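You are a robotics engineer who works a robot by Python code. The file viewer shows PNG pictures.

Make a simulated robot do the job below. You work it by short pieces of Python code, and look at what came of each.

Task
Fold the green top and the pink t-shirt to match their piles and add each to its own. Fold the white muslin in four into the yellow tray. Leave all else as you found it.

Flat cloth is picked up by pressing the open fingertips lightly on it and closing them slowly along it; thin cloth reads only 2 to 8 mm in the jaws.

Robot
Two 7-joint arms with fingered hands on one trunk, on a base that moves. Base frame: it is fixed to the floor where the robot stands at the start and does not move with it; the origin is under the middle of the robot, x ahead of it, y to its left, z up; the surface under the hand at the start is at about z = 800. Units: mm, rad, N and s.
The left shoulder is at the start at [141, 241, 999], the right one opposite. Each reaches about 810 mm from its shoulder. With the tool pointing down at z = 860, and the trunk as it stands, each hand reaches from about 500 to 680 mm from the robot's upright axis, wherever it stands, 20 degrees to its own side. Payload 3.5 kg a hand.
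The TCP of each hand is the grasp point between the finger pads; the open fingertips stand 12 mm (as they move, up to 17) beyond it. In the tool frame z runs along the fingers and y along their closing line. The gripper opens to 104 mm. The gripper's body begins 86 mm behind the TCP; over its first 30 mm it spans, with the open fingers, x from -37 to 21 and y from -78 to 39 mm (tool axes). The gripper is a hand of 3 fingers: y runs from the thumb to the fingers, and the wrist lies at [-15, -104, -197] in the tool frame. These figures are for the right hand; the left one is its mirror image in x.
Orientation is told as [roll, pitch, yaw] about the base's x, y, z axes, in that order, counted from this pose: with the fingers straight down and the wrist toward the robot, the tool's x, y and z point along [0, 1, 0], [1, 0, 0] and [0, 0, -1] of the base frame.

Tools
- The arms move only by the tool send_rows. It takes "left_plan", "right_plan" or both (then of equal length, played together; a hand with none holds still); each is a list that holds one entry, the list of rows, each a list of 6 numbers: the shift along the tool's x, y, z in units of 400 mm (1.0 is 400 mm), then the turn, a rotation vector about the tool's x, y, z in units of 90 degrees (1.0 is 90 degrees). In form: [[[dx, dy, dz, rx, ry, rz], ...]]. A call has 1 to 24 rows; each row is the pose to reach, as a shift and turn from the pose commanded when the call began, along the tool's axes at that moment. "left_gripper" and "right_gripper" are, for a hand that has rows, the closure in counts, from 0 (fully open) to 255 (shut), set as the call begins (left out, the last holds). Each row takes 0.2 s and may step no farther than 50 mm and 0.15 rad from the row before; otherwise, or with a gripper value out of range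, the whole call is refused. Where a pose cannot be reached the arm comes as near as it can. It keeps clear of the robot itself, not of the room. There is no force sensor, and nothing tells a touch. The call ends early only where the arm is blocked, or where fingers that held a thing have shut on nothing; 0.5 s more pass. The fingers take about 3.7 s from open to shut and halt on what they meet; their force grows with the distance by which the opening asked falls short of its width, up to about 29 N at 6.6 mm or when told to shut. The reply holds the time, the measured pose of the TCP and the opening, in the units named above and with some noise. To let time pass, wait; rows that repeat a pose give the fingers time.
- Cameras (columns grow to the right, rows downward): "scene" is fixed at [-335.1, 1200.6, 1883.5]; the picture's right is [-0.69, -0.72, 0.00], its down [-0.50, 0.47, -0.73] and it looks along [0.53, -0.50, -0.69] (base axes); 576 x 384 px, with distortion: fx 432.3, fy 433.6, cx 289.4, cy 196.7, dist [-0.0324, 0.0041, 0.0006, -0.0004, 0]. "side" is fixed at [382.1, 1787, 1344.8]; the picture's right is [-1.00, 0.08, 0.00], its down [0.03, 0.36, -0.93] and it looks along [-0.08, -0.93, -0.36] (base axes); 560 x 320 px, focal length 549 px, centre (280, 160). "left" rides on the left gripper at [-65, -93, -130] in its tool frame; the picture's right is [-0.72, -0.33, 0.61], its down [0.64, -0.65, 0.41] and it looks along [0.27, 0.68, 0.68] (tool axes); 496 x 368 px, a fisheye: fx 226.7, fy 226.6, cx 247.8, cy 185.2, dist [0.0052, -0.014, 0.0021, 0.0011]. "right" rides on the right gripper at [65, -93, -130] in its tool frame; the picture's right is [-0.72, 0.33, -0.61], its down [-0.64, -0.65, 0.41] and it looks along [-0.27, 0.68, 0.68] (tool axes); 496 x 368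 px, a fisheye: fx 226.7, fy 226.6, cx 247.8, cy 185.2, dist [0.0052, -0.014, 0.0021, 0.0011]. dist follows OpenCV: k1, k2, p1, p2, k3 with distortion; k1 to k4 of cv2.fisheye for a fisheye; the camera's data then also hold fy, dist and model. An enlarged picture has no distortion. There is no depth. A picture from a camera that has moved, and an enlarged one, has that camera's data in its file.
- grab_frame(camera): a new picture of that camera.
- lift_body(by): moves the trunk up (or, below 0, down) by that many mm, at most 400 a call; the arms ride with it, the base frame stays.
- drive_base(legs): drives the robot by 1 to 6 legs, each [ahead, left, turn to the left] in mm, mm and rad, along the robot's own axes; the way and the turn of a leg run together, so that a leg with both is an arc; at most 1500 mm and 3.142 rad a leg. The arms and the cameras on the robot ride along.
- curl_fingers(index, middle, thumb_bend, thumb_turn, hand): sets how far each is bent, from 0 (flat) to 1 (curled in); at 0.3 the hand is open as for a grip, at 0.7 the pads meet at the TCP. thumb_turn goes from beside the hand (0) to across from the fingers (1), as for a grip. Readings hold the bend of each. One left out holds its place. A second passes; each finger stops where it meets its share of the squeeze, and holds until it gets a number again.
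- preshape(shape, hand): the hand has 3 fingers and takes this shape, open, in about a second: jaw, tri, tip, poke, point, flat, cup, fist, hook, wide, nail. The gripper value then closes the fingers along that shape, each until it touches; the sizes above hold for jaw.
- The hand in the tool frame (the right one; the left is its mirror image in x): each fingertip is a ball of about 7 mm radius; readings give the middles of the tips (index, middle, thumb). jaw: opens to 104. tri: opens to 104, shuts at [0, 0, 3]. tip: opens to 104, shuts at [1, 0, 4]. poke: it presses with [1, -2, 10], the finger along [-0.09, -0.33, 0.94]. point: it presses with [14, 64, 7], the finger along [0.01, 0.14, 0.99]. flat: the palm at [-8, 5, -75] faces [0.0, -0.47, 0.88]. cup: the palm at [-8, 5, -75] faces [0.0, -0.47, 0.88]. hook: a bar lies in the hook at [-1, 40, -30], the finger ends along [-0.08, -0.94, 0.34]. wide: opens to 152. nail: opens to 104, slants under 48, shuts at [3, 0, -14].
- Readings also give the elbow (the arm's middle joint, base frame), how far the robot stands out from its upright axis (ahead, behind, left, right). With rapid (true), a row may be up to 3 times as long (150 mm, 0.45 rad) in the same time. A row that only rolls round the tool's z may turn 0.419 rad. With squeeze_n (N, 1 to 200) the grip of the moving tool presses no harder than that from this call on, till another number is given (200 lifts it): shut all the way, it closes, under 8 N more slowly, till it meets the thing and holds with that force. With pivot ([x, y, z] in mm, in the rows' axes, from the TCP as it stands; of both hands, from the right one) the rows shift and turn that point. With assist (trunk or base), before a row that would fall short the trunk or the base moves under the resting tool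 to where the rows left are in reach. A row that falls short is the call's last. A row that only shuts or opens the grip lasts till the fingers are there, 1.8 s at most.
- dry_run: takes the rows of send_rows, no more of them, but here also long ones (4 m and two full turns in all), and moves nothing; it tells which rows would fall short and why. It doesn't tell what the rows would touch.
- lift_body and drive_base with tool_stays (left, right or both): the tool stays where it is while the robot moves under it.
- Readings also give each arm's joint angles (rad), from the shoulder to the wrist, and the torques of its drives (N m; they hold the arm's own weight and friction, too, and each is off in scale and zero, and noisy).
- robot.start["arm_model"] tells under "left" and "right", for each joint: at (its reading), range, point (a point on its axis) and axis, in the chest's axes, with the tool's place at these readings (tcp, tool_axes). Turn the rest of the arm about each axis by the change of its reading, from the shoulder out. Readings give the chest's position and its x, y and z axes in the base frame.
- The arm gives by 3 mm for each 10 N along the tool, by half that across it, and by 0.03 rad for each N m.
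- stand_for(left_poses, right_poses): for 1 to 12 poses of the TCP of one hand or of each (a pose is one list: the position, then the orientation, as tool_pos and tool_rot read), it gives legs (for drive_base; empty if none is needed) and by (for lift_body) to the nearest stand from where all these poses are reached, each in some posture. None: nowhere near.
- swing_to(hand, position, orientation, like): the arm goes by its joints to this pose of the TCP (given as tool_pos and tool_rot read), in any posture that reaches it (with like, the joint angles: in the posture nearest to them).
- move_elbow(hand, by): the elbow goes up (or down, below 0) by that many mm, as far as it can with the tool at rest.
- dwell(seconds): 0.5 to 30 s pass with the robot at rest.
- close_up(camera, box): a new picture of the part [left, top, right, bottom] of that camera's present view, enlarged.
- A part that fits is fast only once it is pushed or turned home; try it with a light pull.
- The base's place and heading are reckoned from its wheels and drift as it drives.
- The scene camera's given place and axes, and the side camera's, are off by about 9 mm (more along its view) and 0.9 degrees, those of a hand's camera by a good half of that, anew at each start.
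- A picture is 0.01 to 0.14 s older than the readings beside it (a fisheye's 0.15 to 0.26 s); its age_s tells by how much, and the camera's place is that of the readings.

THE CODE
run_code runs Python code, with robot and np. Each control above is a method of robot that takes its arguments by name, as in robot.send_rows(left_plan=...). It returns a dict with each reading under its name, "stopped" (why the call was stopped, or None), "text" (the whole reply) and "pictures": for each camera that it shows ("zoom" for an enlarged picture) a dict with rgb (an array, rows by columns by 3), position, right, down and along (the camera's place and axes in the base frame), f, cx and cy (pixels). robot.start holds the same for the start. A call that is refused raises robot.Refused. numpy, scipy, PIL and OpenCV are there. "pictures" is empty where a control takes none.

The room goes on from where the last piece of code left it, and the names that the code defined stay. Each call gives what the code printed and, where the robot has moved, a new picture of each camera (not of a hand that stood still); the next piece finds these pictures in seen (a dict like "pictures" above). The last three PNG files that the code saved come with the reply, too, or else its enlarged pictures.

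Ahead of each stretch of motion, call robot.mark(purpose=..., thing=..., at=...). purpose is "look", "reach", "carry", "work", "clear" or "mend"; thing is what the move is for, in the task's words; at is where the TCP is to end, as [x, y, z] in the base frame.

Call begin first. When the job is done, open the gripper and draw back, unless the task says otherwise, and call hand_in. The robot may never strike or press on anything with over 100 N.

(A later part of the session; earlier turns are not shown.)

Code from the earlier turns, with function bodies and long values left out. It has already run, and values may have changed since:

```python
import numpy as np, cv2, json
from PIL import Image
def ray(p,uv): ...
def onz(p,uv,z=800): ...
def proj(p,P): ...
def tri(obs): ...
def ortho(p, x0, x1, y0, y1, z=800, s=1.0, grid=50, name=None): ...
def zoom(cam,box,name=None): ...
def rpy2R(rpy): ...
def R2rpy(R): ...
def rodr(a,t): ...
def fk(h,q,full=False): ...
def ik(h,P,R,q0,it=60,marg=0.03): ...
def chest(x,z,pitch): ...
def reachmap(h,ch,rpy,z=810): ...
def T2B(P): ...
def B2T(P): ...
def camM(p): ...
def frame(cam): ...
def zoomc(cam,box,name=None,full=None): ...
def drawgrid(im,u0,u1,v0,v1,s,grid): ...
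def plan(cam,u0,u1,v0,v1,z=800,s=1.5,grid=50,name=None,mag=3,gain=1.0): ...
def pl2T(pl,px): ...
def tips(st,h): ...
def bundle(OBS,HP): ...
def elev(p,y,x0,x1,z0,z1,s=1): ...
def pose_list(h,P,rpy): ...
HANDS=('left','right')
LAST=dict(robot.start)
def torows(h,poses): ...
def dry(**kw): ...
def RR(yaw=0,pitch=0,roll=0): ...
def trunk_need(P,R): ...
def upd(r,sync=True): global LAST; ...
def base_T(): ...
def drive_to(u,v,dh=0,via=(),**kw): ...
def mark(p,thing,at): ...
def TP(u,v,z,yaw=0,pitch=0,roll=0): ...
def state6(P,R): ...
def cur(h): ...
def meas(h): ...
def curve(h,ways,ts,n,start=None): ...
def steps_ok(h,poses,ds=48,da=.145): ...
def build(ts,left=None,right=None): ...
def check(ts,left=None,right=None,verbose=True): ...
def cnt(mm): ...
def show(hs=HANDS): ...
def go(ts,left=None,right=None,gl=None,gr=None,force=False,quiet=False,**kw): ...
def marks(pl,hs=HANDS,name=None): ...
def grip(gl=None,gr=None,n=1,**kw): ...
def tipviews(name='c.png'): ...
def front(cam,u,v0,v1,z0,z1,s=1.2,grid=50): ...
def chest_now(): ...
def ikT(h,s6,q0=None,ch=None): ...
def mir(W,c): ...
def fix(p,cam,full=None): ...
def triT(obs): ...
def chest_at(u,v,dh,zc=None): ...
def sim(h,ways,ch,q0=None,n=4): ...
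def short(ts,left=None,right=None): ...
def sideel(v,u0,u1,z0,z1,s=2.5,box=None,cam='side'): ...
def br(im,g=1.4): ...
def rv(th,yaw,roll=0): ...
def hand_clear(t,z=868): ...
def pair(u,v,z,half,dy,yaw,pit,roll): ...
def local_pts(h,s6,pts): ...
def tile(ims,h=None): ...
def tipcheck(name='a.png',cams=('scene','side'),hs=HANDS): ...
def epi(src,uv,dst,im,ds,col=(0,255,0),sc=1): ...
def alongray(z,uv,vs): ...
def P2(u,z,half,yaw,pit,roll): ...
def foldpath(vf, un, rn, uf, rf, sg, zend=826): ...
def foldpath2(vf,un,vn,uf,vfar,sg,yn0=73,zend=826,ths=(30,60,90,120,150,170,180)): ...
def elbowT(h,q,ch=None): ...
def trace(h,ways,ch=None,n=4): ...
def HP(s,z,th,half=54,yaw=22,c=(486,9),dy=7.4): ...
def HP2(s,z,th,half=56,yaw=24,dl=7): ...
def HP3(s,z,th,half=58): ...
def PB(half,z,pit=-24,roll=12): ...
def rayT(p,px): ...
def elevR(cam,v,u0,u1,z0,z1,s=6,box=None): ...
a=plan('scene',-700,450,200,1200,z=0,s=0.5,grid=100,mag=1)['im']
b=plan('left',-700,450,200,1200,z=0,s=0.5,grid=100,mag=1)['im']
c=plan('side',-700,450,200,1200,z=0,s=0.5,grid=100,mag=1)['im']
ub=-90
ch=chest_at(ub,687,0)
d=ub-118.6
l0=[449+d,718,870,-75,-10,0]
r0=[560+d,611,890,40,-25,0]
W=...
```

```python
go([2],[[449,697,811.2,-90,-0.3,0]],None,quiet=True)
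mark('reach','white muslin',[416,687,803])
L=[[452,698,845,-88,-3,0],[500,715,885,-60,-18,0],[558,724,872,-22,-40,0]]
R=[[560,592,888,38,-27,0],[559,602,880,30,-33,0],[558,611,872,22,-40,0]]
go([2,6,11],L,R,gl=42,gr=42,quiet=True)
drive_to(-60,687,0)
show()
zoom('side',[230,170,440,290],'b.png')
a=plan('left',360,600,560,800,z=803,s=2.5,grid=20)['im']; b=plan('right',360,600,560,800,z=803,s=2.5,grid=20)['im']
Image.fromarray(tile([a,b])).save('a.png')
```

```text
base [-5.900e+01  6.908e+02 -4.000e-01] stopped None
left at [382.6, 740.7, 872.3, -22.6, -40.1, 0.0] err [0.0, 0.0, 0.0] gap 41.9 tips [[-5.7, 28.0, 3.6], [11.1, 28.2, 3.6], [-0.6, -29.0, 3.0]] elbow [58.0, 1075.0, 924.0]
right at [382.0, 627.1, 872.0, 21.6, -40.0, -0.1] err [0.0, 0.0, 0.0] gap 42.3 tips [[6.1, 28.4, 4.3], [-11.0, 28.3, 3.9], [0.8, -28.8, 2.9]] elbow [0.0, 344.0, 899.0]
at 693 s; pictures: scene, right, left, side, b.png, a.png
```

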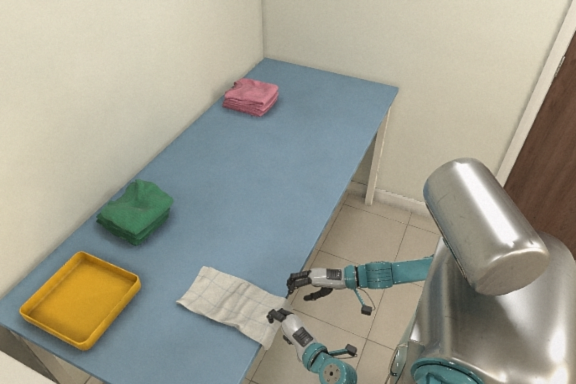

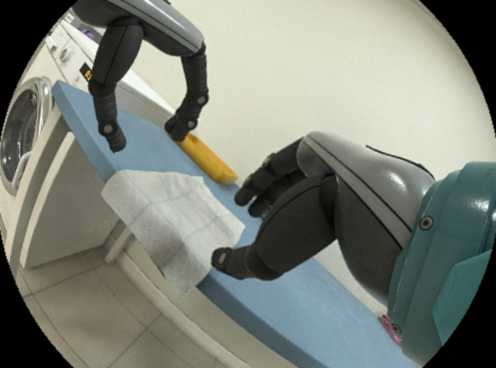

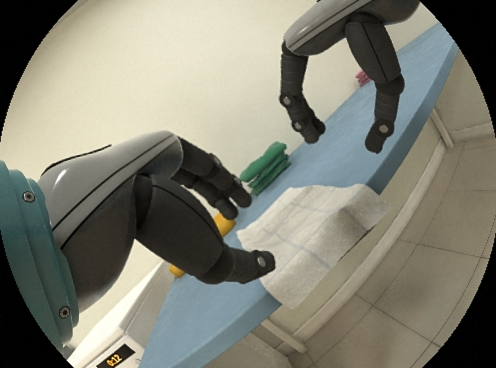

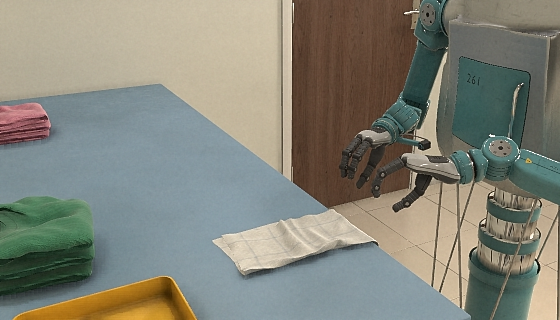

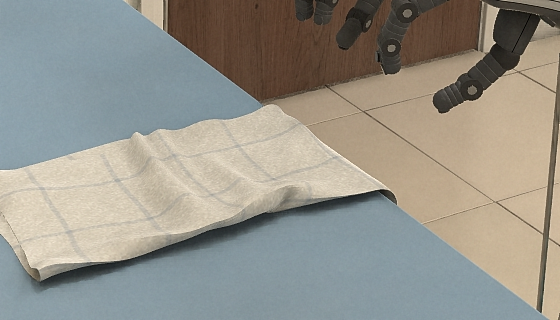

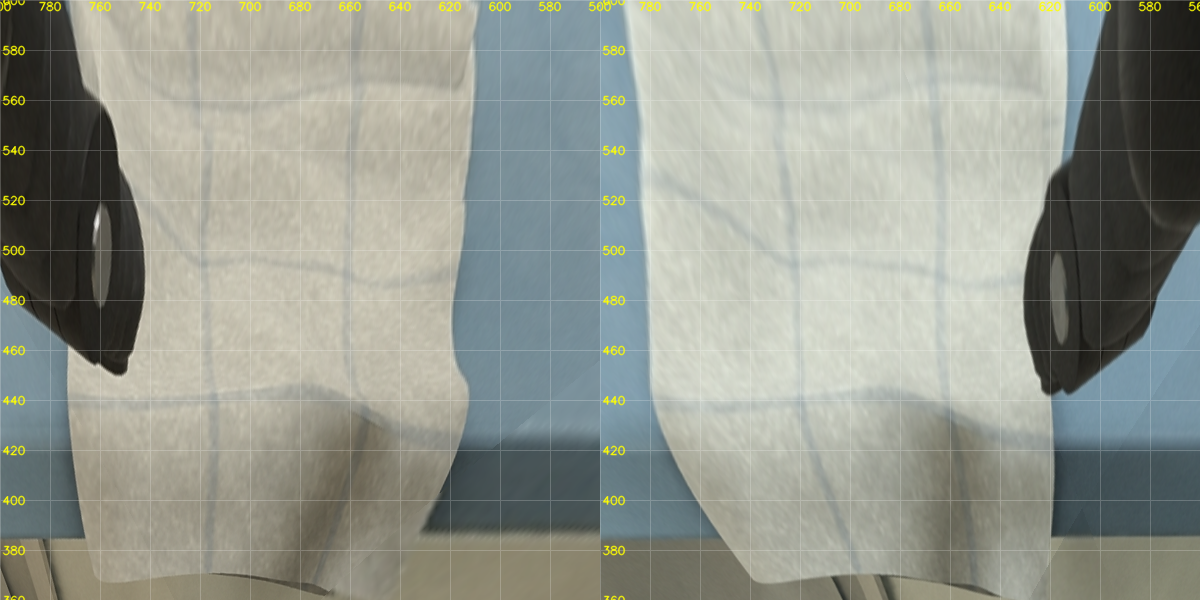

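```python
ZL=zoomc('left',[240,160,400,320]); ZR=zoomc('right',[85,145,245,305]); ZS=zoomc('side',[320,200,400,260])
Image.fromarray(np.clip(np.hstack([ZL['rgb'],ZR['rgb']])*1.15,0,255).astype(np.uint8)).save('a.png'); Image.fromarray(ZS['rgb']).save('b.png')
print(ZL['rgb'].shape,ZS['rgb'].shape)
```

```text
(496, 496, 3) (320, 560, 3)
at 693 s; pictures: a.png, b.png
```

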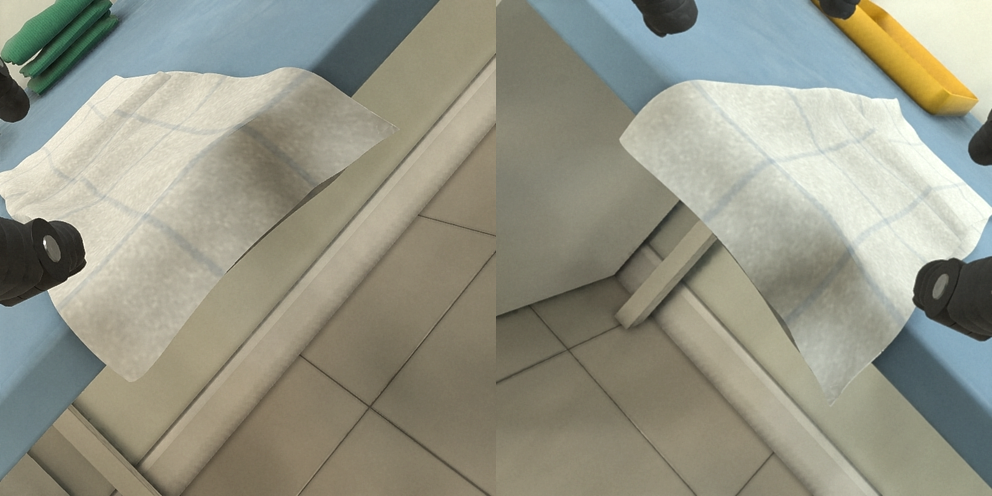

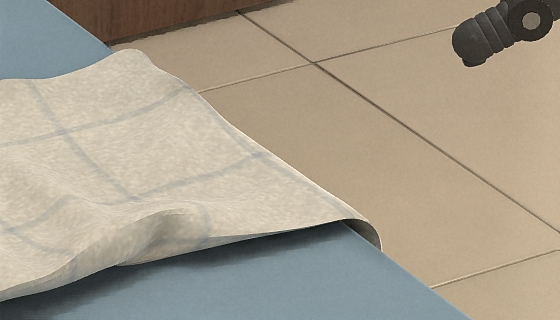

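```python
def t2(a,b): return triT([(ZL,a),(ZR,(b[0]-496,b[1]))])
print('left corner'); t2((130,381),(620,141))
print('right corner'); t2((399,127),(832,403))
print('line1 at end'); t2((224,274),(705,222))
print('line2 at end'); t2((318,184),(783,322))
print('cross1'); t2((148,217),(773,160))
print('cross2'); t2((240,124),(861,262))
# table edge: lower arris on plane u=const
for p,px in((ZL,(50,430)),(ZL,(400,45)),(ZR,(900-496,396)),(ZR,(560-496,40))):
    o,d=rayT(p,px); print([np.round(o+d*(u-o[0])/d[0],1).tolist() for u in(421,425)])
for p,px in((ZL,(20,385)),(ZL,(365,25))):
    o,d=rayT(p,px); print('top',np.round(o+d*(801-o[2])/d[2],1))
```

```text
left corner
[412.3 767.8 772.5] [[1.4, 1.6], [1.6, -0.9]]
right corner
[395.4 618.9 773.2] [[-0.7, -0.4], [-0.6, 0.8]]
line1 at end
[407.4 710.8 777.9] [[-0.3, -0.3], [-0.4, 0.4]]
line2 at end
[405.8 656.1 774.5] [[0.7, 0.5], [0.6, -0.4]]
cross1
[428.8 715.2 808. ] [[-1.4, -1.4], [-1.5, 1.3]]
cross2
[434.8 652.4 802.6] [[0.8, 0.7], [0.7, -0.6]]
[[421.0, 805.4, 778.7], [425.0, 806.7, 776.2]]
[[421.0, 574.3, 780.0], [425.0, 571.1, 777.5]]
[[421.0, 598.5, 779.4], [425.0, 597.9, 776.9]]
[[421.0, 831.2, 778.3], [425.0, 835.1, 775.7]]
top [421.3 801.4 801. ]
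top [417.5 584.  801. ]
at 693 s; pictures: none, as the robot has not moved
```

```python
def by_thumb(h,u,v,z,op,yaw,pit):
    off=local_pts(h,[0,0,0,yaw,pit,0],[[0,-(op/2+8),3]])[0]
    return [round(u-off[0],1),round(v-off[1],1),round(z-off[2],1),yaw,pit,0]
SL=[by_thumb('left',*a,-14,-62) for a in [(385,748,756,68),(427,747,753,68),(420,747,762,68),(410,747,773,68),(404,747,786,68),(403,747,795,68)]]
SR=[by_thumb('right',*a,14,-62) for a in [(375,636,756,68),(421,638,753,68),(416,638,762,68),(409,638,773,68),(404,638,786,68),(403,638,795,68)]]
print(SL); print(SR)
print(local_pts('left',SL[1],[[-6,41,4],[11,41,4]]))
for zc in (1187,1100,1050):
    ch=chest_at(-59,690.8,-0.4,zc); print(zc)
    trace('left',[cur('left'),SL[0],SL[1],SL[-1]],ch,n=8); trace('right',[cur('right'),SR[0],SR[1],SR[-1]],ch,n=8)
```

```text
[[np.float64(401.6), np.float64(743.9), np.float64(794.5), -14, -62, 0], [np.float64(443.6), np.float64(742.9), np.float64(791.5), -14, -62, 0], [np.float64(436.6), np.float64(742.9), np.float64(800.5), -14, -62, 0], [np.float64(426.6), np.float64(742.9), np.float64(811.5), -14, -62, 0], [np.float64(420.6), np.float64(742.9), np.float64(824.5), -14, -62, 0], [np.float64(419.6), np.float64(742.9), np.float64(833.5), -14, -62, 0]]
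[[np.float64(391.6), np.float64(640.1), np.float64(794.5), 14, -62, 0], [np.float64(437.6), np.float64(642.1), np.float64(791.5), 14, -62, 0], [np.float64(432.6), np.float64(642.1), np.float64(800.5), 14, -62, 0], [np.float64(425.6), np.float64(642.1), np.float64(811.5), 14, -62, 0], [np.float64(420.6), np.float64(642.1), np.float64(824.5), 14, -62, 0], [np.float64(419.6), np.float64(642.1), np.float64(833.5), 14, -62, 0]]
[[464.3 731.6 825.8]
 [468.4 748.1 825.8]]
1187
ok [ 0.24  0.57 -0.93  2.23 -0.6  -0.82  1.03] elbow [  59. 1075.  921.] wrist [197. 834. 956.]
ok [ 0.09  0.34 -0.88  1.62 -1.93 -0.75  2.14] elbow [  17. 1011.  892.] wrist [189. 812. 795.]
ok [ 0.2   0.3  -0.87  1.5  -1.92 -0.71  2.19] elbow [ 48. 999. 891.] wrist [231. 811. 792.]
ok [ 0.08  0.33 -0.8   1.75 -1.81 -0.63  1.98] elbow [  16. 1008.  891.] wrist [207. 812. 834.]
ok [ 0.03  0.41 -0.66  2.24 -0.45 -0.68  0.68] elbow [ -0. 345. 900.] wrist [195. 537. 956.]
ok [-0.27 -0.4   0.    1.62 -0.9   0.58  0.48] elbow [-73. 568. 918.] wrist [179. 572. 795.]
ok [-0.11 -0.4   0.03  1.5  -0.9   0.55  0.48] elbow [-30. 566. 907.] wrist [225. 574. 792.]
ok [-0.22 -0.36 -0.09  1.73 -0.96  0.41  0.59] elbow [-62. 558. 911.] wrist [207. 574. 834.]
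1100
NO [ 0.45  0.57 -0.97  2.51 -0.45 -1.13  0.87] elbow [ 119. 1073.  838.] wrist [202. 830. 949.]
ok [ 0.14  0.47 -0.93  2.04 -1.58 -0.78  1.69] elbow [  37. 1047.  816.] wrist [189. 812. 795.]
ok [ 0.23  0.43 -0.9   1.95 -1.52 -0.72  1.71] elbow [  64. 1036.  812.] wrist [231. 811. 792.]
ok [ 0.18  0.45 -0.89  2.15 -1.38 -0.74  1.49] elbow [  49. 1042.  814.] wrist [207. 812. 834.]
NO [ 0.17  0.38 -0.69  2.51 -0.35 -0.98  0.52] elbow [ 47. 355. 807.] wrist [202. 542. 947.]
ok [-0.39 -0.37 -0.19  2.05 -1.19  0.38  0.78] elbow [-95. 566. 853.] wrist [179. 572. 795.]
ok [-0.21 -0.34 -0.18  1.95 -1.23  0.29  0.86] elbow [-52. 556. 829.] wrist [225. 574. 792.]
ok [-0.21 -0.11 -0.39  2.13 -1.32 -0.02  1.06] elbow [-61. 494. 815.] wrist [207. 574. 834.]
1050
NO [ 0.87  0.54 -1.23  2.51 -0.43 -1.4   1.04] elbow [ 223. 1062.  820.] wrist [227. 804. 927.]
NO [ 1.37  0.47 -2.23  2.26 -1.02 -1.88  1.82] elbow [ 305. 1046.  896.] wrist [189. 812. 795.]
ok [ 1.43  0.5  -2.18  2.17 -0.93 -1.77  1.91] elbow [ 311. 1052.  911.] wrist [231. 811. 792.]
ok [ 1.47  0.51 -2.16  2.34 -0.92 -1.85  1.78] elbow [ 315. 1054.  922.] wrist [207. 812. 834.]
NO [ 0.28  0.18 -0.7   2.51 -0.35 -1.1   0.36] elbow [ 80. 413. 744.] wrist [228. 567. 924.]
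NO [-0.34 -0.12 -0.42  2.26 -0.64  0.04  0.31] elbow [-91. 498. 788.] wrist [179. 572. 795.]
ok [-0.15 -0.11 -0.4   2.16 -0.61 -0.04  0.34] elbow [-42. 495. 764.] wrist [225. 574. 792.]
ok [-0.17 -0.07 -0.48  2.33 -0.61 -0.2   0.31] elbow [-49. 483. 765.] wrist [207. 574. 834.]
at 693 s; pictures: none, as the robot has not moved
```

```python
def by_thumb(h,u,v,z,op,yaw,pit):
    off=local_pts(h,[0,0,0,yaw,pit,0],[[0,-(op/2+8),3]])[0]
    return [float(round(u-off[0],1)),float(round(v-off[1],1)),float(round(z-off[2],1)),yaw,pit,0]
YW,PT=20,-57
SL=[by_thumb('left',*a,-YW,PT) for a in [(380,752,754,68),(426,747,751,68),(420,747,761,68),(410,747,773,68),(404,747,786,68),(403,747,795,68)]]
SR=[by_thumb('right',*a,YW,PT) for a in [(370,630,754,68),(420,638,751,68),(416,638,761,68),(409,638,773,68),(404,638,786,68),(403,638,795,68)]]
print(SL,SR); print(local_pts('left',SL[1],[[-6,41,4],[11,41,4]]))
ch=chest_now(); trace('left',[cur('left'),SL[0],SL[1],SL[-1]],ch,n=8); trace('right',[cur('right'),SR[0],SR[1],SR[-1]],ch,n=8)
go([5,9],[[378,747,822,-21,-52,0],SL[0]],[[374,632,822,21,-52,0],SR[0]],gl=68,gr=68)
for h in HANDS: print(h,np.round(B2T(tips(LAST,h)),1).tolist(),LAST[h+'_joint angles'])
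zoom('side',[320,190,470,290],'b.png')
Image.fromarray(np.hstack([zoom('left',[170,130,370,330])['rgb'],zoom('right',[126,130,326,330])['rgb']])).save('a.png')
```

```text
[[399.1, 745.0, 790.9, -20, -57, 0], [445.1, 740.0, 787.9, -20, -57, 0], [439.1, 740.0, 797.9, -20, -57, 0], [429.1, 740.0, 809.9, -20, -57, 0], [423.1, 740.0, 822.9, -20, -57, 0], [422.1, 740.0, 831.9, -20, -57, 0]] [[389.1, 637.0, 790.9, 20, -57, 0], [439.1, 645.0, 787.9, 20, -57, 0], [435.1, 645.0, 797.9, 20, -57, 0], [428.1, 645.0, 809.9, 20, -57, 0], [423.1, 645.0, 822.9, 20, -57, 0], [422.1, 645.0, 831.9, 20, -57, 0]]
[[467.2 725.6 820.1]
 [473.  741.6 820.1]]
ok [ 0.24  0.59 -0.92  2.23 -0.6  -0.81  1.04] elbow [  58. 1075.  923.] wrist [198. 834. 956.]
ok [ 0.06  0.41 -0.81  1.71 -1.86 -0.56  2.12] elbow [  12. 1027.  898.] wrist [195. 835. 811.]
ok [ 0.18  0.35 -0.81  1.58 -1.86 -0.52  2.17] elbow [  47. 1012.  895.] wrist [241. 830. 808.]
ok [ 0.04  0.34 -0.69  1.82 -1.67 -0.4   1.87] elbow [   9. 1011.  893.] wrist [218. 830. 851.]
ok [ 0.03  0.4  -0.67  2.23 -0.45 -0.68  0.68] elbow [  0. 345. 899.] wrist [195. 537. 956.]
ok [-0.26 -0.21 -0.14  1.71 -0.95  0.39  0.68] elbow [-77. 513. 902.] wrist [185. 547. 811.]
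ok [-0.09 -0.22 -0.13  1.57 -0.95  0.36  0.69] elbow [-29. 516. 892.] wrist [235. 555. 808.]
ok [-0.15 -0.1  -0.28  1.79 -0.99  0.16  0.82] elbow [-50. 485. 890.] wrist [218. 555. 852.]
left at [399.3, 745.1, 791.1, -20.0, -57.0, -0.3] err [0.2, 0.1, 0.2] gap 66.9 tips [[-5.6, 40.7, 4.2], [11.1, 41.0, 3.5], [0.9, -42.1, 3.0]] elbow [14.0, 1030.0, 900.0]
right at [388.2, 637.3, 790.8, 19.9, -56.9, 0.5] err [-0.9, 0.3, -0.1] gap 65.5 tips [[6.2, 41.1, 3.4], [-11.0, 41.1, 3.5], [0.0, -41.0, 2.6]] elbow [-7.0, 360.0, 894.0]
left [[421.5, 731.0, 823.0], [426.9, 746.8, 823.6], [380.4, 752.9, 754.2]] [0.072, 0.417, -0.829, 1.707, -1.85, -0.567, 2.121]
right [[409.8, 651.8, 823.4], [415.8, 635.7, 823.3], [369.1, 630.5, 755.0]] [0.014, 0.354, -0.775, 1.71, -1.948, -0.504, 2.142]
at 695 s; pictures: scene, right, left, side, b.png, a.png
```

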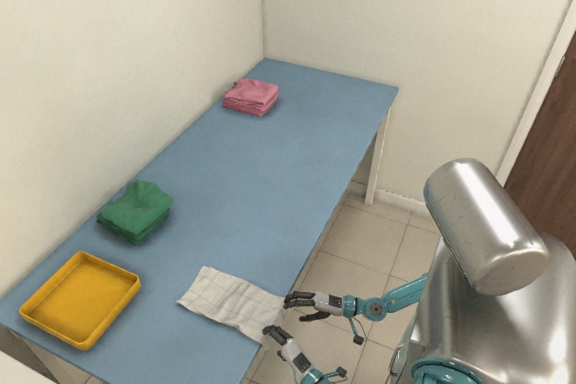

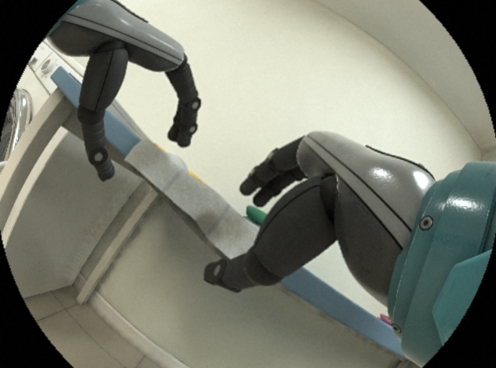

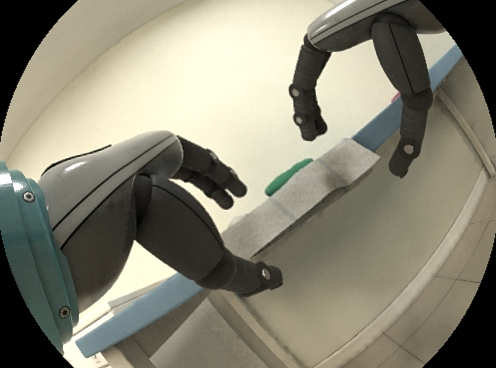

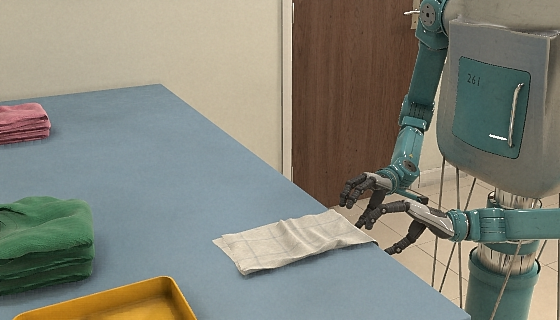

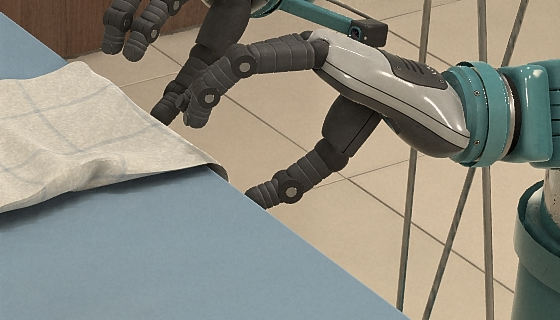

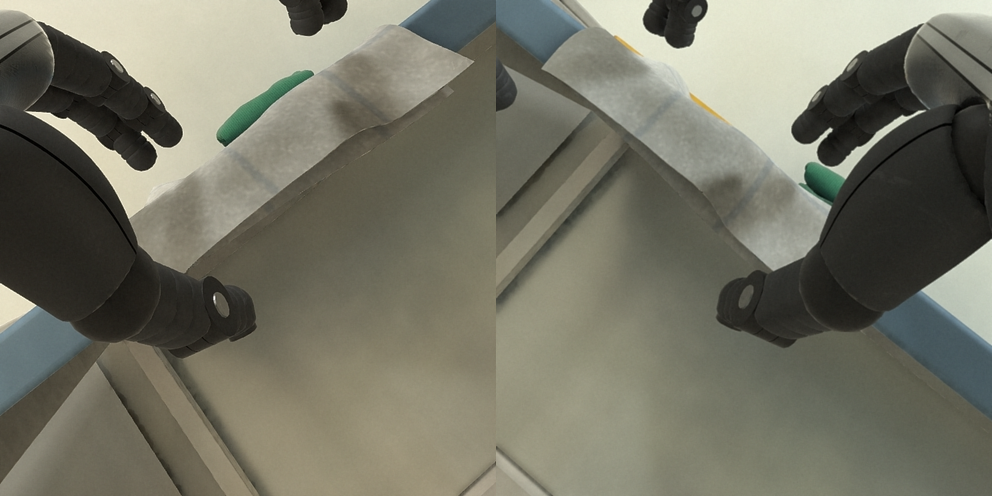

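```python
ZL=zoomc('left',[240,130,390,280]); ZR=zoomc('right',[110,130,260,280])
im=np.hstack([ZL['rgb'],ZR['rgb']]); Image.fromarray(np.clip((im.astype(float)-40)*2,0,255).astype(np.uint8)).resize((1488,744),Image.BICUBIC).save('a.png')
print(B2T(ZL['position']),B2T(ZR['position']))
Image.fromarray(np.vstack([elevR2 for elevR2 in [front(c,415,600,790,740,820) if False else np.zeros((1,1,3),np.uint8) for c in('left',)]])).save('z.png') if False else None
```

```text
[226.62144902 738.54098883 783.13527223] [210.49736713 640.64071102 784.84336523]
at 695 s; pictures: a.png
```

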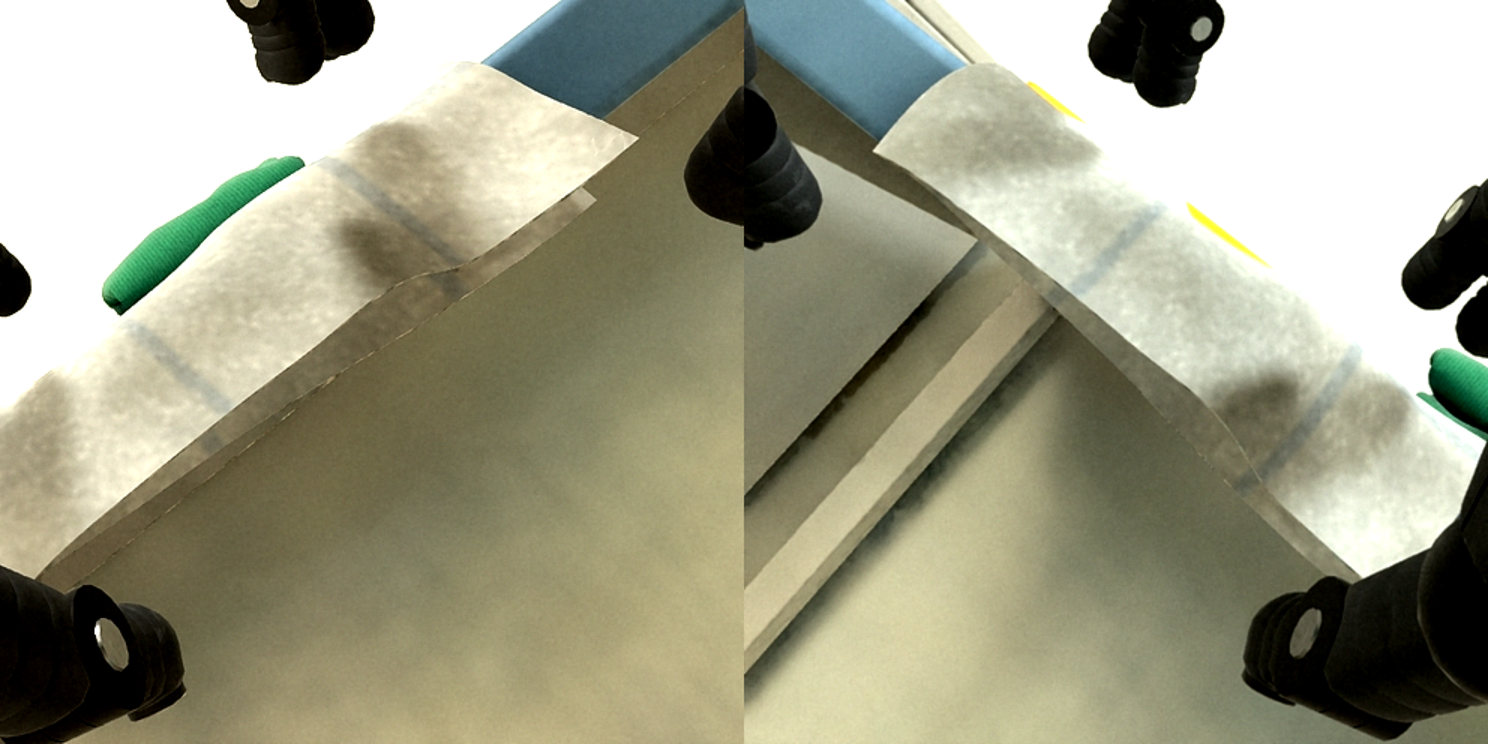

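```python
def t3(a,b): return triT([(ZL,(a[0]/1.5,a[1]/1.5)),(ZR,((b[0]-744)/1.5,b[1]/1.5))])
print('lower line2'); t3((462,298),(1240,494))
print('upper line2'); t3((465,265),(1258,482))
print('lower line1'); t3((218,453),(1062,312))
print('upper line1'); t3((230,411),(1074,295))
for px in((596,200),(638,139)):
    o,d=rayT(ZL,(px[0]/1.5,px[1]/1.5)); print([np.round(o+d*(u-o[0])/d[0],1).tolist() for u in(395,405,415,420)])
```

```text
lower line2
[415.2 658.6 762.1] [[0.8, 0.7], [0.7, -0.9]]
upper line2
[408.1 656.6 767.2] [[1.4, 1.2], [1.2, -1.5]]
lower line1
[423.  716.9 767.9] [[0.6, 0.4], [0.5, -0.5]]
upper line1
[407.1 711.7 773.6] [[1.1, 1.0], [1.0, -1.1]]
[[395.0, 635.6, 763.3], [405.0, 629.5, 762.1], [415.0, 623.3, 761.0], [420.0, 620.3, 760.4]]
[[395.0, 621.3, 767.1], [405.0, 614.3, 766.1], [415.0, 607.3, 765.2], [420.0, 603.9, 764.7]]
at 695 s; pictures: none, as the robot has not moved
```

```python
YW,PT=20,-60
SL=[by_thumb('left',*a,-YW,PT) for a in [(385,750,747,80),(433,744,747,80),(432,744,756,80),(418,745,763,80),(409,745,772,80),(403,745,784,80),(402,745,795,80)]]
SR=[by_thumb('right',*a,YW,PT) for a in [(378,634,740,80),(431,644,740,80),(430,644,749,80),(418,643,758,80),(409,643,768,80),(403,643,781,80),(402,643,795,80)]]
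print(local_pts('right',SR[1],[[6,48,4],[-11,48,4]]))
go([3,7,9,11,13,15,17],SL,SR,gl=80,gr=80)
for h in HANDS: print(h,np.round(B2T(tips(LAST,h)),1).tolist(),LAST[h+'_joint angles'])
zoom('side',[320,190,470,290],'b.png')
Image.fromarray(np.hstack([zoom('left',[190,130,390,330])['rgb'],zoom('right',[106,130,306,330])['rgb']])).save('a.png')
```

```text
[[474.9 666.3 822.7]
 [480.7 650.4 822.7]]
left at [421.8, 737.5, 837.7, -20.1, -60.1, -0.1] err [-0.3, -0.2, -0.4] gap 80.0 tips [[-5.2, 47.2, 4.1], [11.1, 46.8, 4.5], [0.0, -48.6, 3.4]] elbow [18.0, 1019.0, 896.0]
right at [421.4, 650.7, 837.7, 19.8, -60.0, 0.1] err [-0.7, 0.4, -0.4] gap 77.5 tips [[5.8, 46.9, 3.7], [-11.7, 46.9, 4.4], [-0.3, -46.9, 2.5]] elbow [4.0, 385.0, 888.0]
left [[445.4, 723.3, 876.6], [451.2, 738.6, 876.0], [401.8, 744.8, 793.9]] [0.082, 0.374, -0.749, 1.794, -1.782, -0.478, 2.002]
right [[444.5, 665.2, 876.5], [451.0, 649.0, 876.1], [401.4, 643.2, 795.8]] [0.047, 0.265, -0.689, 1.766, -1.876, -0.394, 2.005]
at 699 s; pictures: scene, right, left, side, b.png, a.png
```

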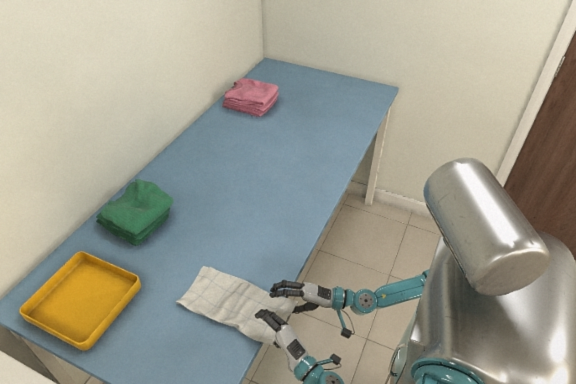

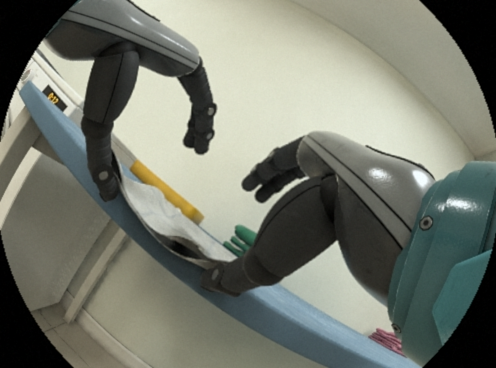

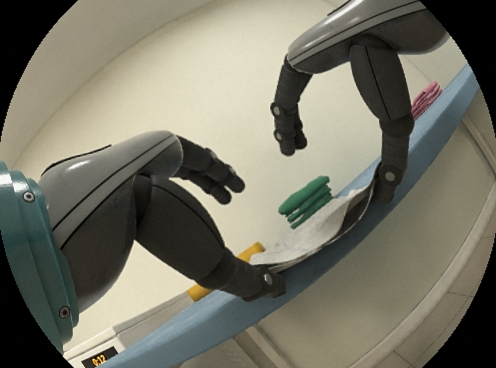

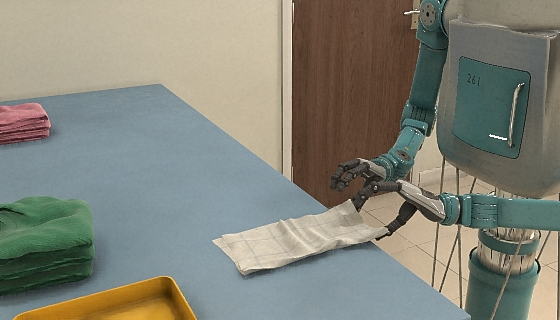

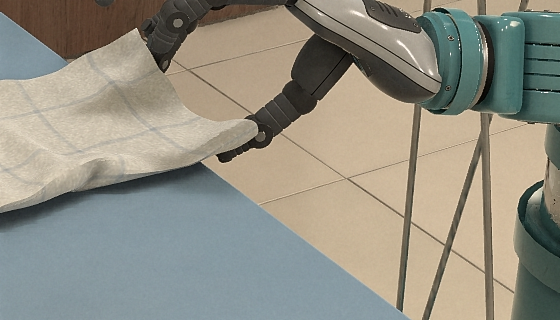

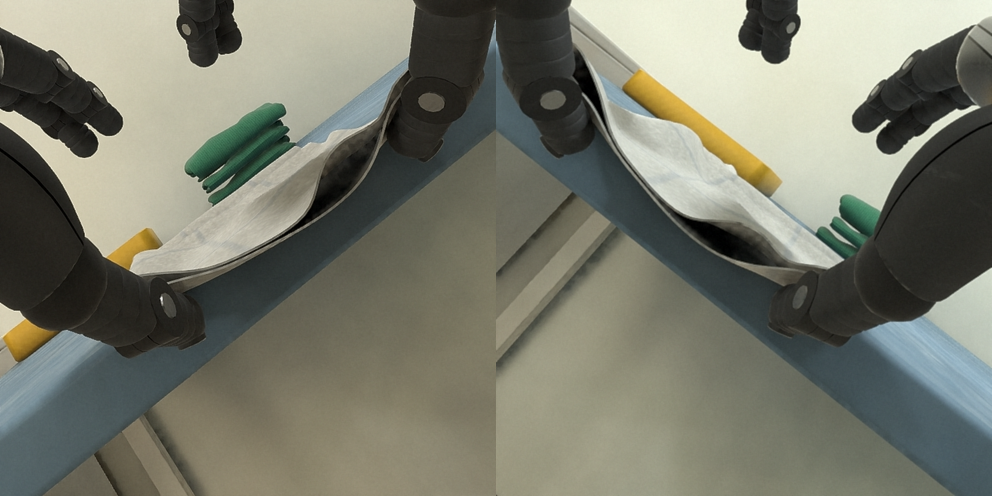

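```python
EL=by_thumb('left',402,745,799,-2,-YW,PT); ER=by_thumb('right',402,643,799,-2,YW,PT)
ML=by_thumb('left',402,745,797,39,-YW,PT); MR=by_thumb('right',402,643,797,39,YW,PT)
print(EL,ER)
go([7,14,16],[ML,EL,EL],[MR,ER,ER],gl=0,gr=0)
for h in HANDS: print(h,np.round(B2T(tips(LAST,h)),1).tolist(),LAST[h+'_joint angles'])
zoom('side',[320,190,470,290],'b.png')
Image.fromarray(np.hstack([zoom('left',[190,130,390,330])['rgb'],zoom('right',[106,130,306,330])['rgb']])).save('a.png')
zoom('scene',[220,270,320,370],'c.png')
```

```text
[402.8, 744.7, 806.6, -20, -60, 0] [402.8, 643.3, 806.6, 20, -60, 0]
left at [402.0, 742.8, 806.4, -20.0, -60.1, -0.4] err [-0.8, -1.9, -0.2] gap 0.0 tips [[-6.8, 3.0, 4.5], [11.5, -1.3, 4.4], [0.7, -9.1, 3.6]] elbow [18.0, 1030.0, 900.0]
right at [402.2, 645.1, 806.6, 19.6, -60.1, 0.3] err [-0.6, 1.8, 0.0] gap 0.0 tips [[6.6, 1.9, 4.5], [-11.0, 0.4, 3.3], [0.1, -8.6, 3.2]] elbow [6.0, 367.0, 892.0]
left [[404.7, 734.5, 806.8], [409.0, 752.5, 803.0], [400.9, 743.9, 796.7]] [0.086, 0.421, -0.84, 1.712, -1.906, -0.599, 2.168]
right [[404.5, 653.0, 806.0], [408.8, 635.8, 805.3], [400.8, 644.7, 797.5]] [0.063, 0.335, -0.796, 1.688, -1.976, -0.539, 2.168]
at 706 s; pictures: scene, right, left, side, b.png, a.png, c.png
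```

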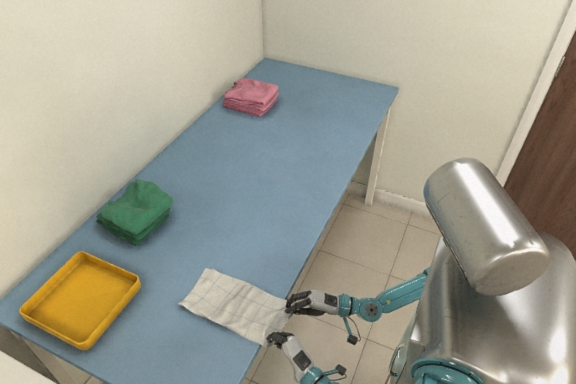

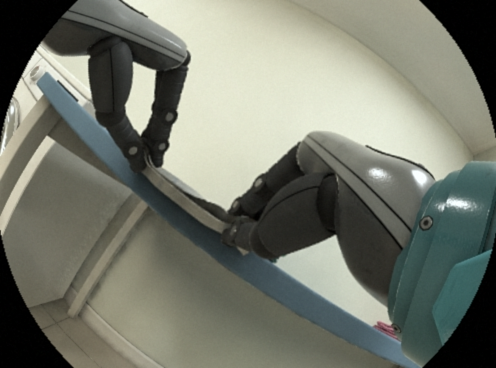

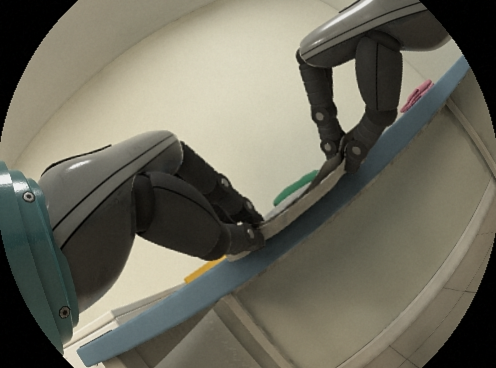

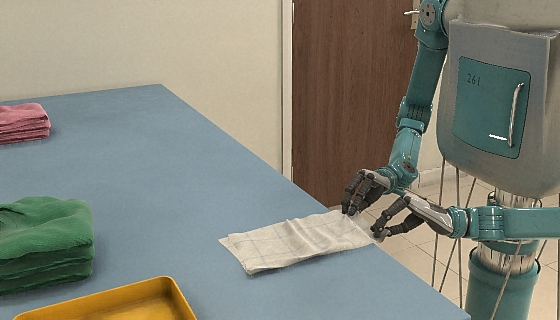

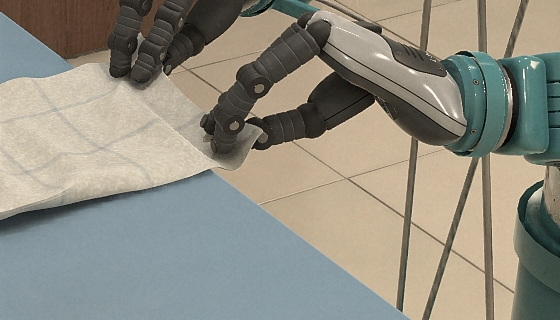

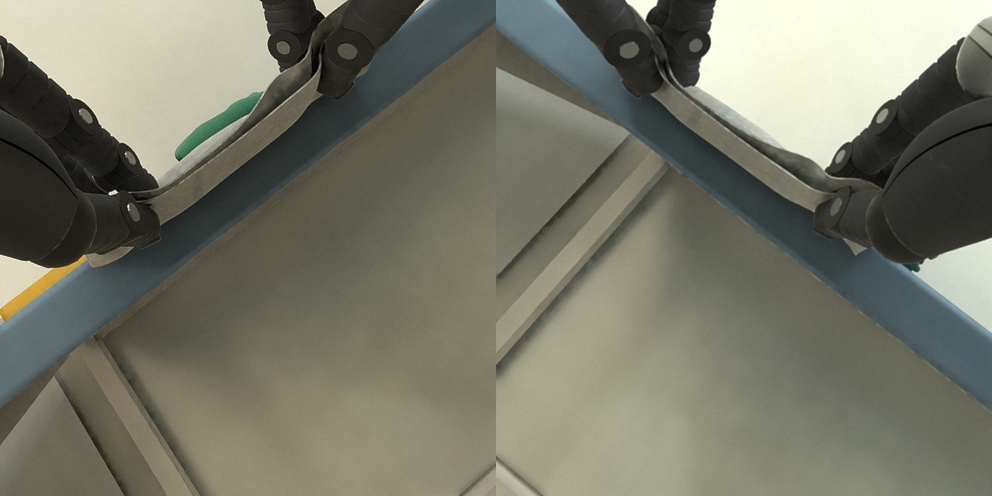

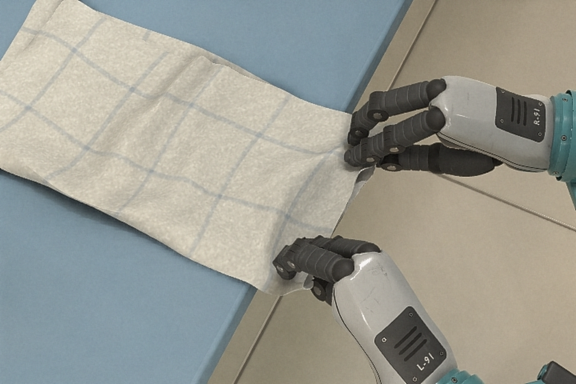

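```python
W=[pair(403,694,835,48.5,0,20,-54,0),pair(440,694,915,48.5,0,20,-42,0),pair(485,694,1040,48.5,0,20,-34,0),pair(505,694,1150,48.5,0,20,-32,0)]
ch=chest_now(); trace('left',[cur('left')]+[w[0] for w in W],ch,n=8); trace('right',[cur('right')]+[w[1] for w in W],ch,n=8)
for h,w,cx in(('left',W[-1][0],-65),('right',W[-1][1],65)): print(h,local_pts(h,w,[[cx,-93,-130]]).tolist())
mark('carry','white muslin',[903,875,826])
go([3,8,14,20],[w[0] for w in W],[w[1] for w in W])
for h in HANDS: print(h,LAST[h+'_joint angles'])
Image.fromarray(sideel(700,420,620,790,1200,s=2)).save('a.png')
zoom('scene',[130,170,330,340],'b.png')
```

```text
ok [ 0.08  0.42 -0.83  1.72 -1.9  -0.6   2.16] elbow [  17. 1031.  900.] wrist [198. 835. 815.]
ok [-0.03  0.34 -0.65  1.92 -1.46 -0.36  1.61] elbow [ -13. 1011.  895.] wrist [200. 832. 866.]
ok [ 0.37  0.5  -0.83  2.19 -0.42 -0.86  0.9 ] elbow [  97. 1053.  921.] wrist [248. 828. 992.]
ok [ 0.85  0.43 -0.74  2.22  0.15 -1.32  0.69] elbow [ 214. 1033.  982.] wrist [ 305.  824. 1145.]
ok [ 1.18  0.32 -0.64  2.1   0.4  -1.56  0.62] elbow [ 277. 1004. 1055.] wrist [ 328.  823. 1262.]
ok [ 0.06  0.34 -0.79  1.69 -1.97 -0.54  2.17] elbow [  6. 365. 892.] wrist [198. 553. 815.]
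ok [-0.12  0.13 -0.5   1.89 -1.53 -0.15  1.51] elbow [-44. 421. 887.] wrist [200. 556. 866.]
ok [ 0.35  0.4  -0.8   2.15 -0.41 -0.85  0.81] elbow [ 87. 346. 909.] wrist [248. 560. 992.]
ok [ 0.81  0.31 -0.72  2.18  0.1  -1.34  0.61] elbow [208. 370. 968.] wrist [ 305.  564. 1145.]
ok [ 1.14  0.2  -0.61  2.06  0.32 -1.59  0.54] elbow [ 274.  400. 1043.] wrist [ 328.  565. 1262.]
left [[343.9, 732.0, 1211.0]]
right [[343.9, 656.0, 1211.0]]
left at [504.0, 741.3, 1149.7, -20.2, -32.2, -0.1] err [-1.0, -1.2, -0.3] gap 0.0 tips [[-6.4, 2.1, 4.7], [11.5, -1.3, 4.4], [0.7, -9.1, 3.6]] elbow [277.0, 1002.0, 1052.0]
right at [503.9, 647.1, 1149.2, 20.2, -32.0, -0.1] err [-1.1, 1.6, -0.8] gap 0.0 tips [[6.6, 1.9, 4.5], [-10.5, 1.2, 5.0], [-0.4, -8.2, 3.1]] elbow [275.0, 392.0, 1049.0]
left [1.166, 0.314, -0.63, 2.1, 0.396, -1.562, 0.611]
right [1.166, 0.23, -0.644, 2.061, 0.344, -1.574, 0.586]
at 711 s; pictures: scene, right, left, side, a.png, b.png
```

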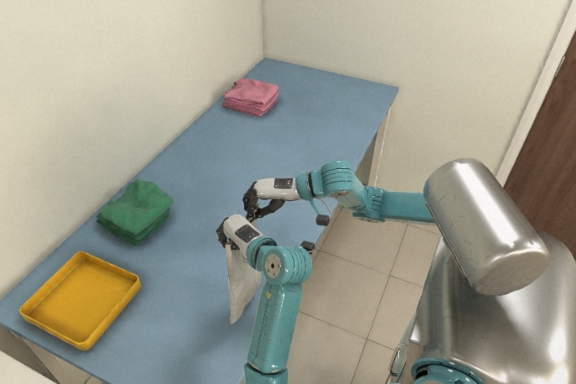

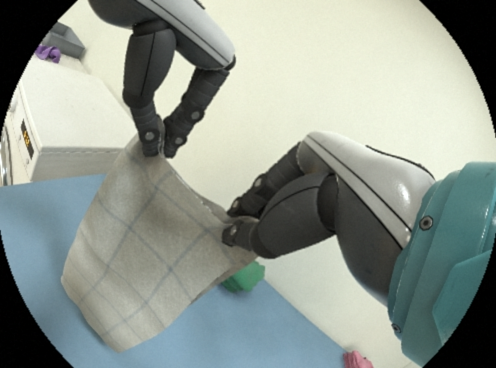

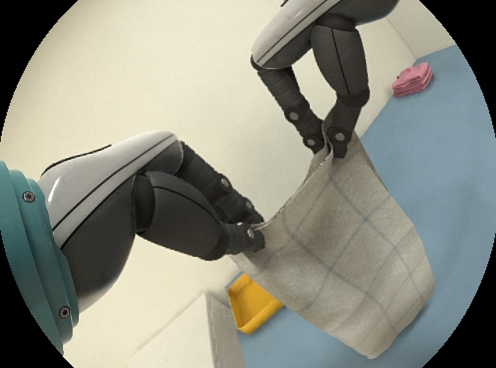

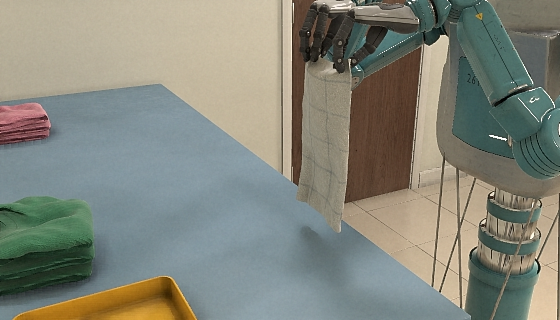

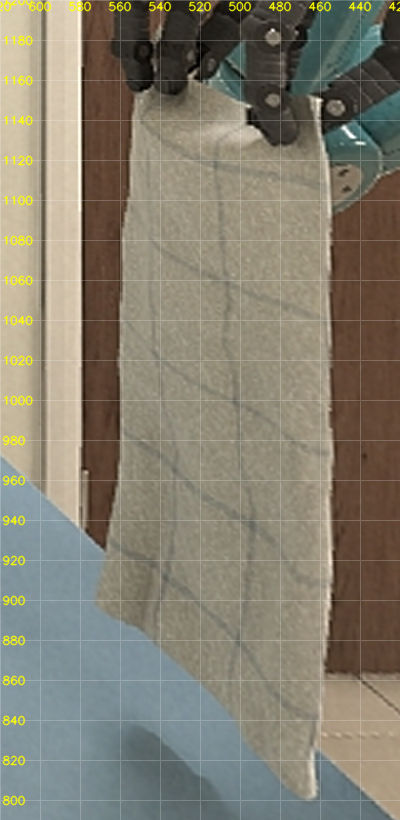

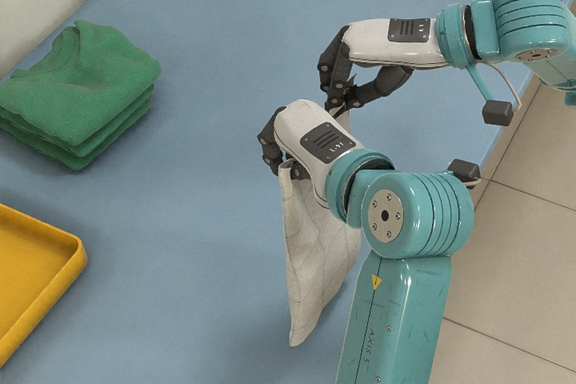

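```python
ZL=zoomc('left',[330,245,450,365]); ZR=zoomc('right',[50,245,170,365]); ZS=zoomc('side',[285,180,385,240])
Image.fromarray(np.clip(np.hstack([ZL['rgb'],ZR['rgb']])*1.15,0,255).astype(np.uint8)).save('a.png'); Image.fromarray(ZS['rgb']).save('b.png')
Image.fromarray(plan('scene',780,1110,710,1040,z=846,s=2,grid=20,mag=6)['im']).save('c.png')
```

```text
at 712 s; pictures: a.png, b.png, c.png
```

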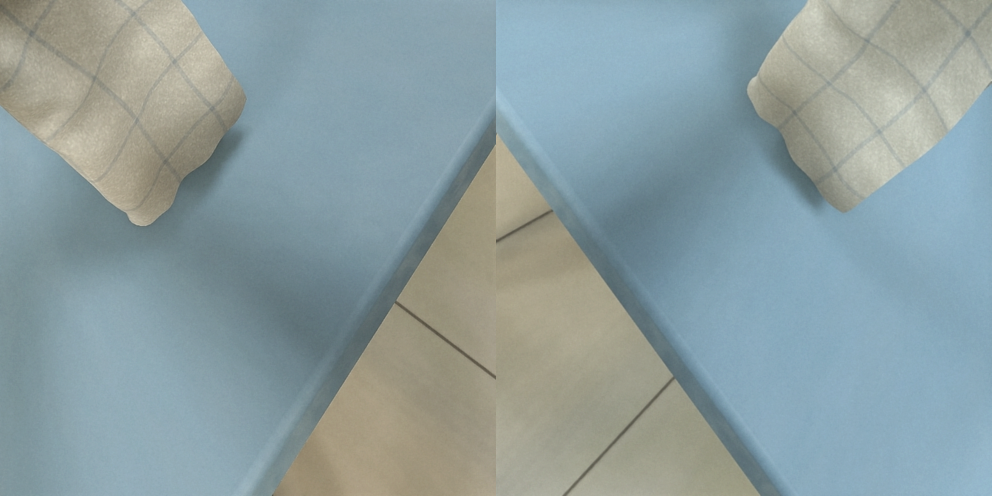

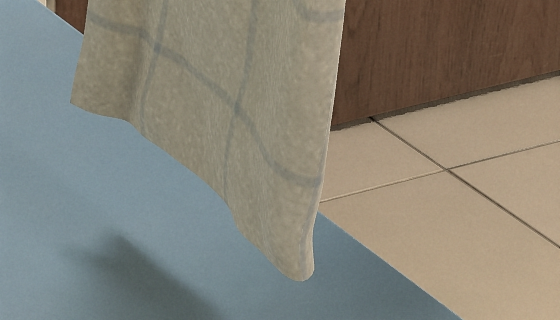

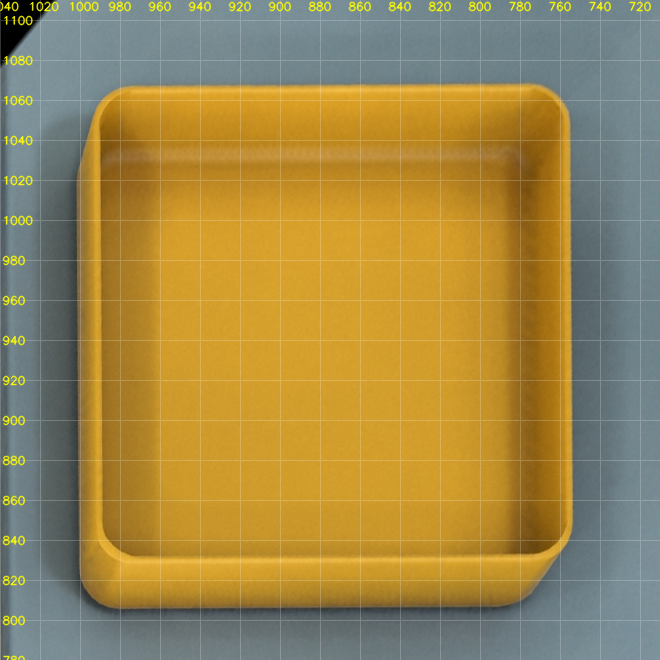

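```python
print('fold corner'); triT([(ZL,(141,225)),(ZR,(748-496,90)),(ZS,(303,281))])
print('right corner'); triT([(ZL,(246,100)),(ZR,(848-496,212)),(ZS,(70,102))])
print('cross'); triT([(ZL,(164,161)),(ZR,(796-496,113))]); triT([(ZL,(210,109)),(ZR,(834-496,171))])
print(LAST['stands out'])
```

```text
fold corner
[510.3 768.9 842.3] [[-0.0, -3.3], [3.3, -1.2], [10.6, 3.4]]
right corner
[512.9 618.2 842.4] [[-7.8, -9.9], [6.5, -1.1], [28.3, 15.1]]
cross
[500.6 716.8 887.4] [[-0.4, -0.4], [-0.3, 0.3]]
[499.  657.5 884. ] [[0.8, 0.5], [0.8, -0.7]]
[590.0, 240.0, 390.0, 360.0]
at 712 s; pictures: none, as the robot has not moved
```

```python
Z=zoomc('scene',[340,75,430,215],'a.png'); print(Z['rgb'].shape)
pf=fix(frame('scene'),'scene')
for px,z in (((372,205),0),((398,88),801),((266,58),801)):
    print(np.round(B2T(onz(pf,px,z))))
Image.fromarray(plan('scene',380,1200,900,1150,z=801,s=1,grid=50,mag=3)['im']).save('b.png')
```

```text
(384, 576, 3)
[[ 458. -689.    0.]]
[[ 445. -709.  801.]]
[[1179. -709.  801.]]
at 712 s; pictures: a.png, b.png
```

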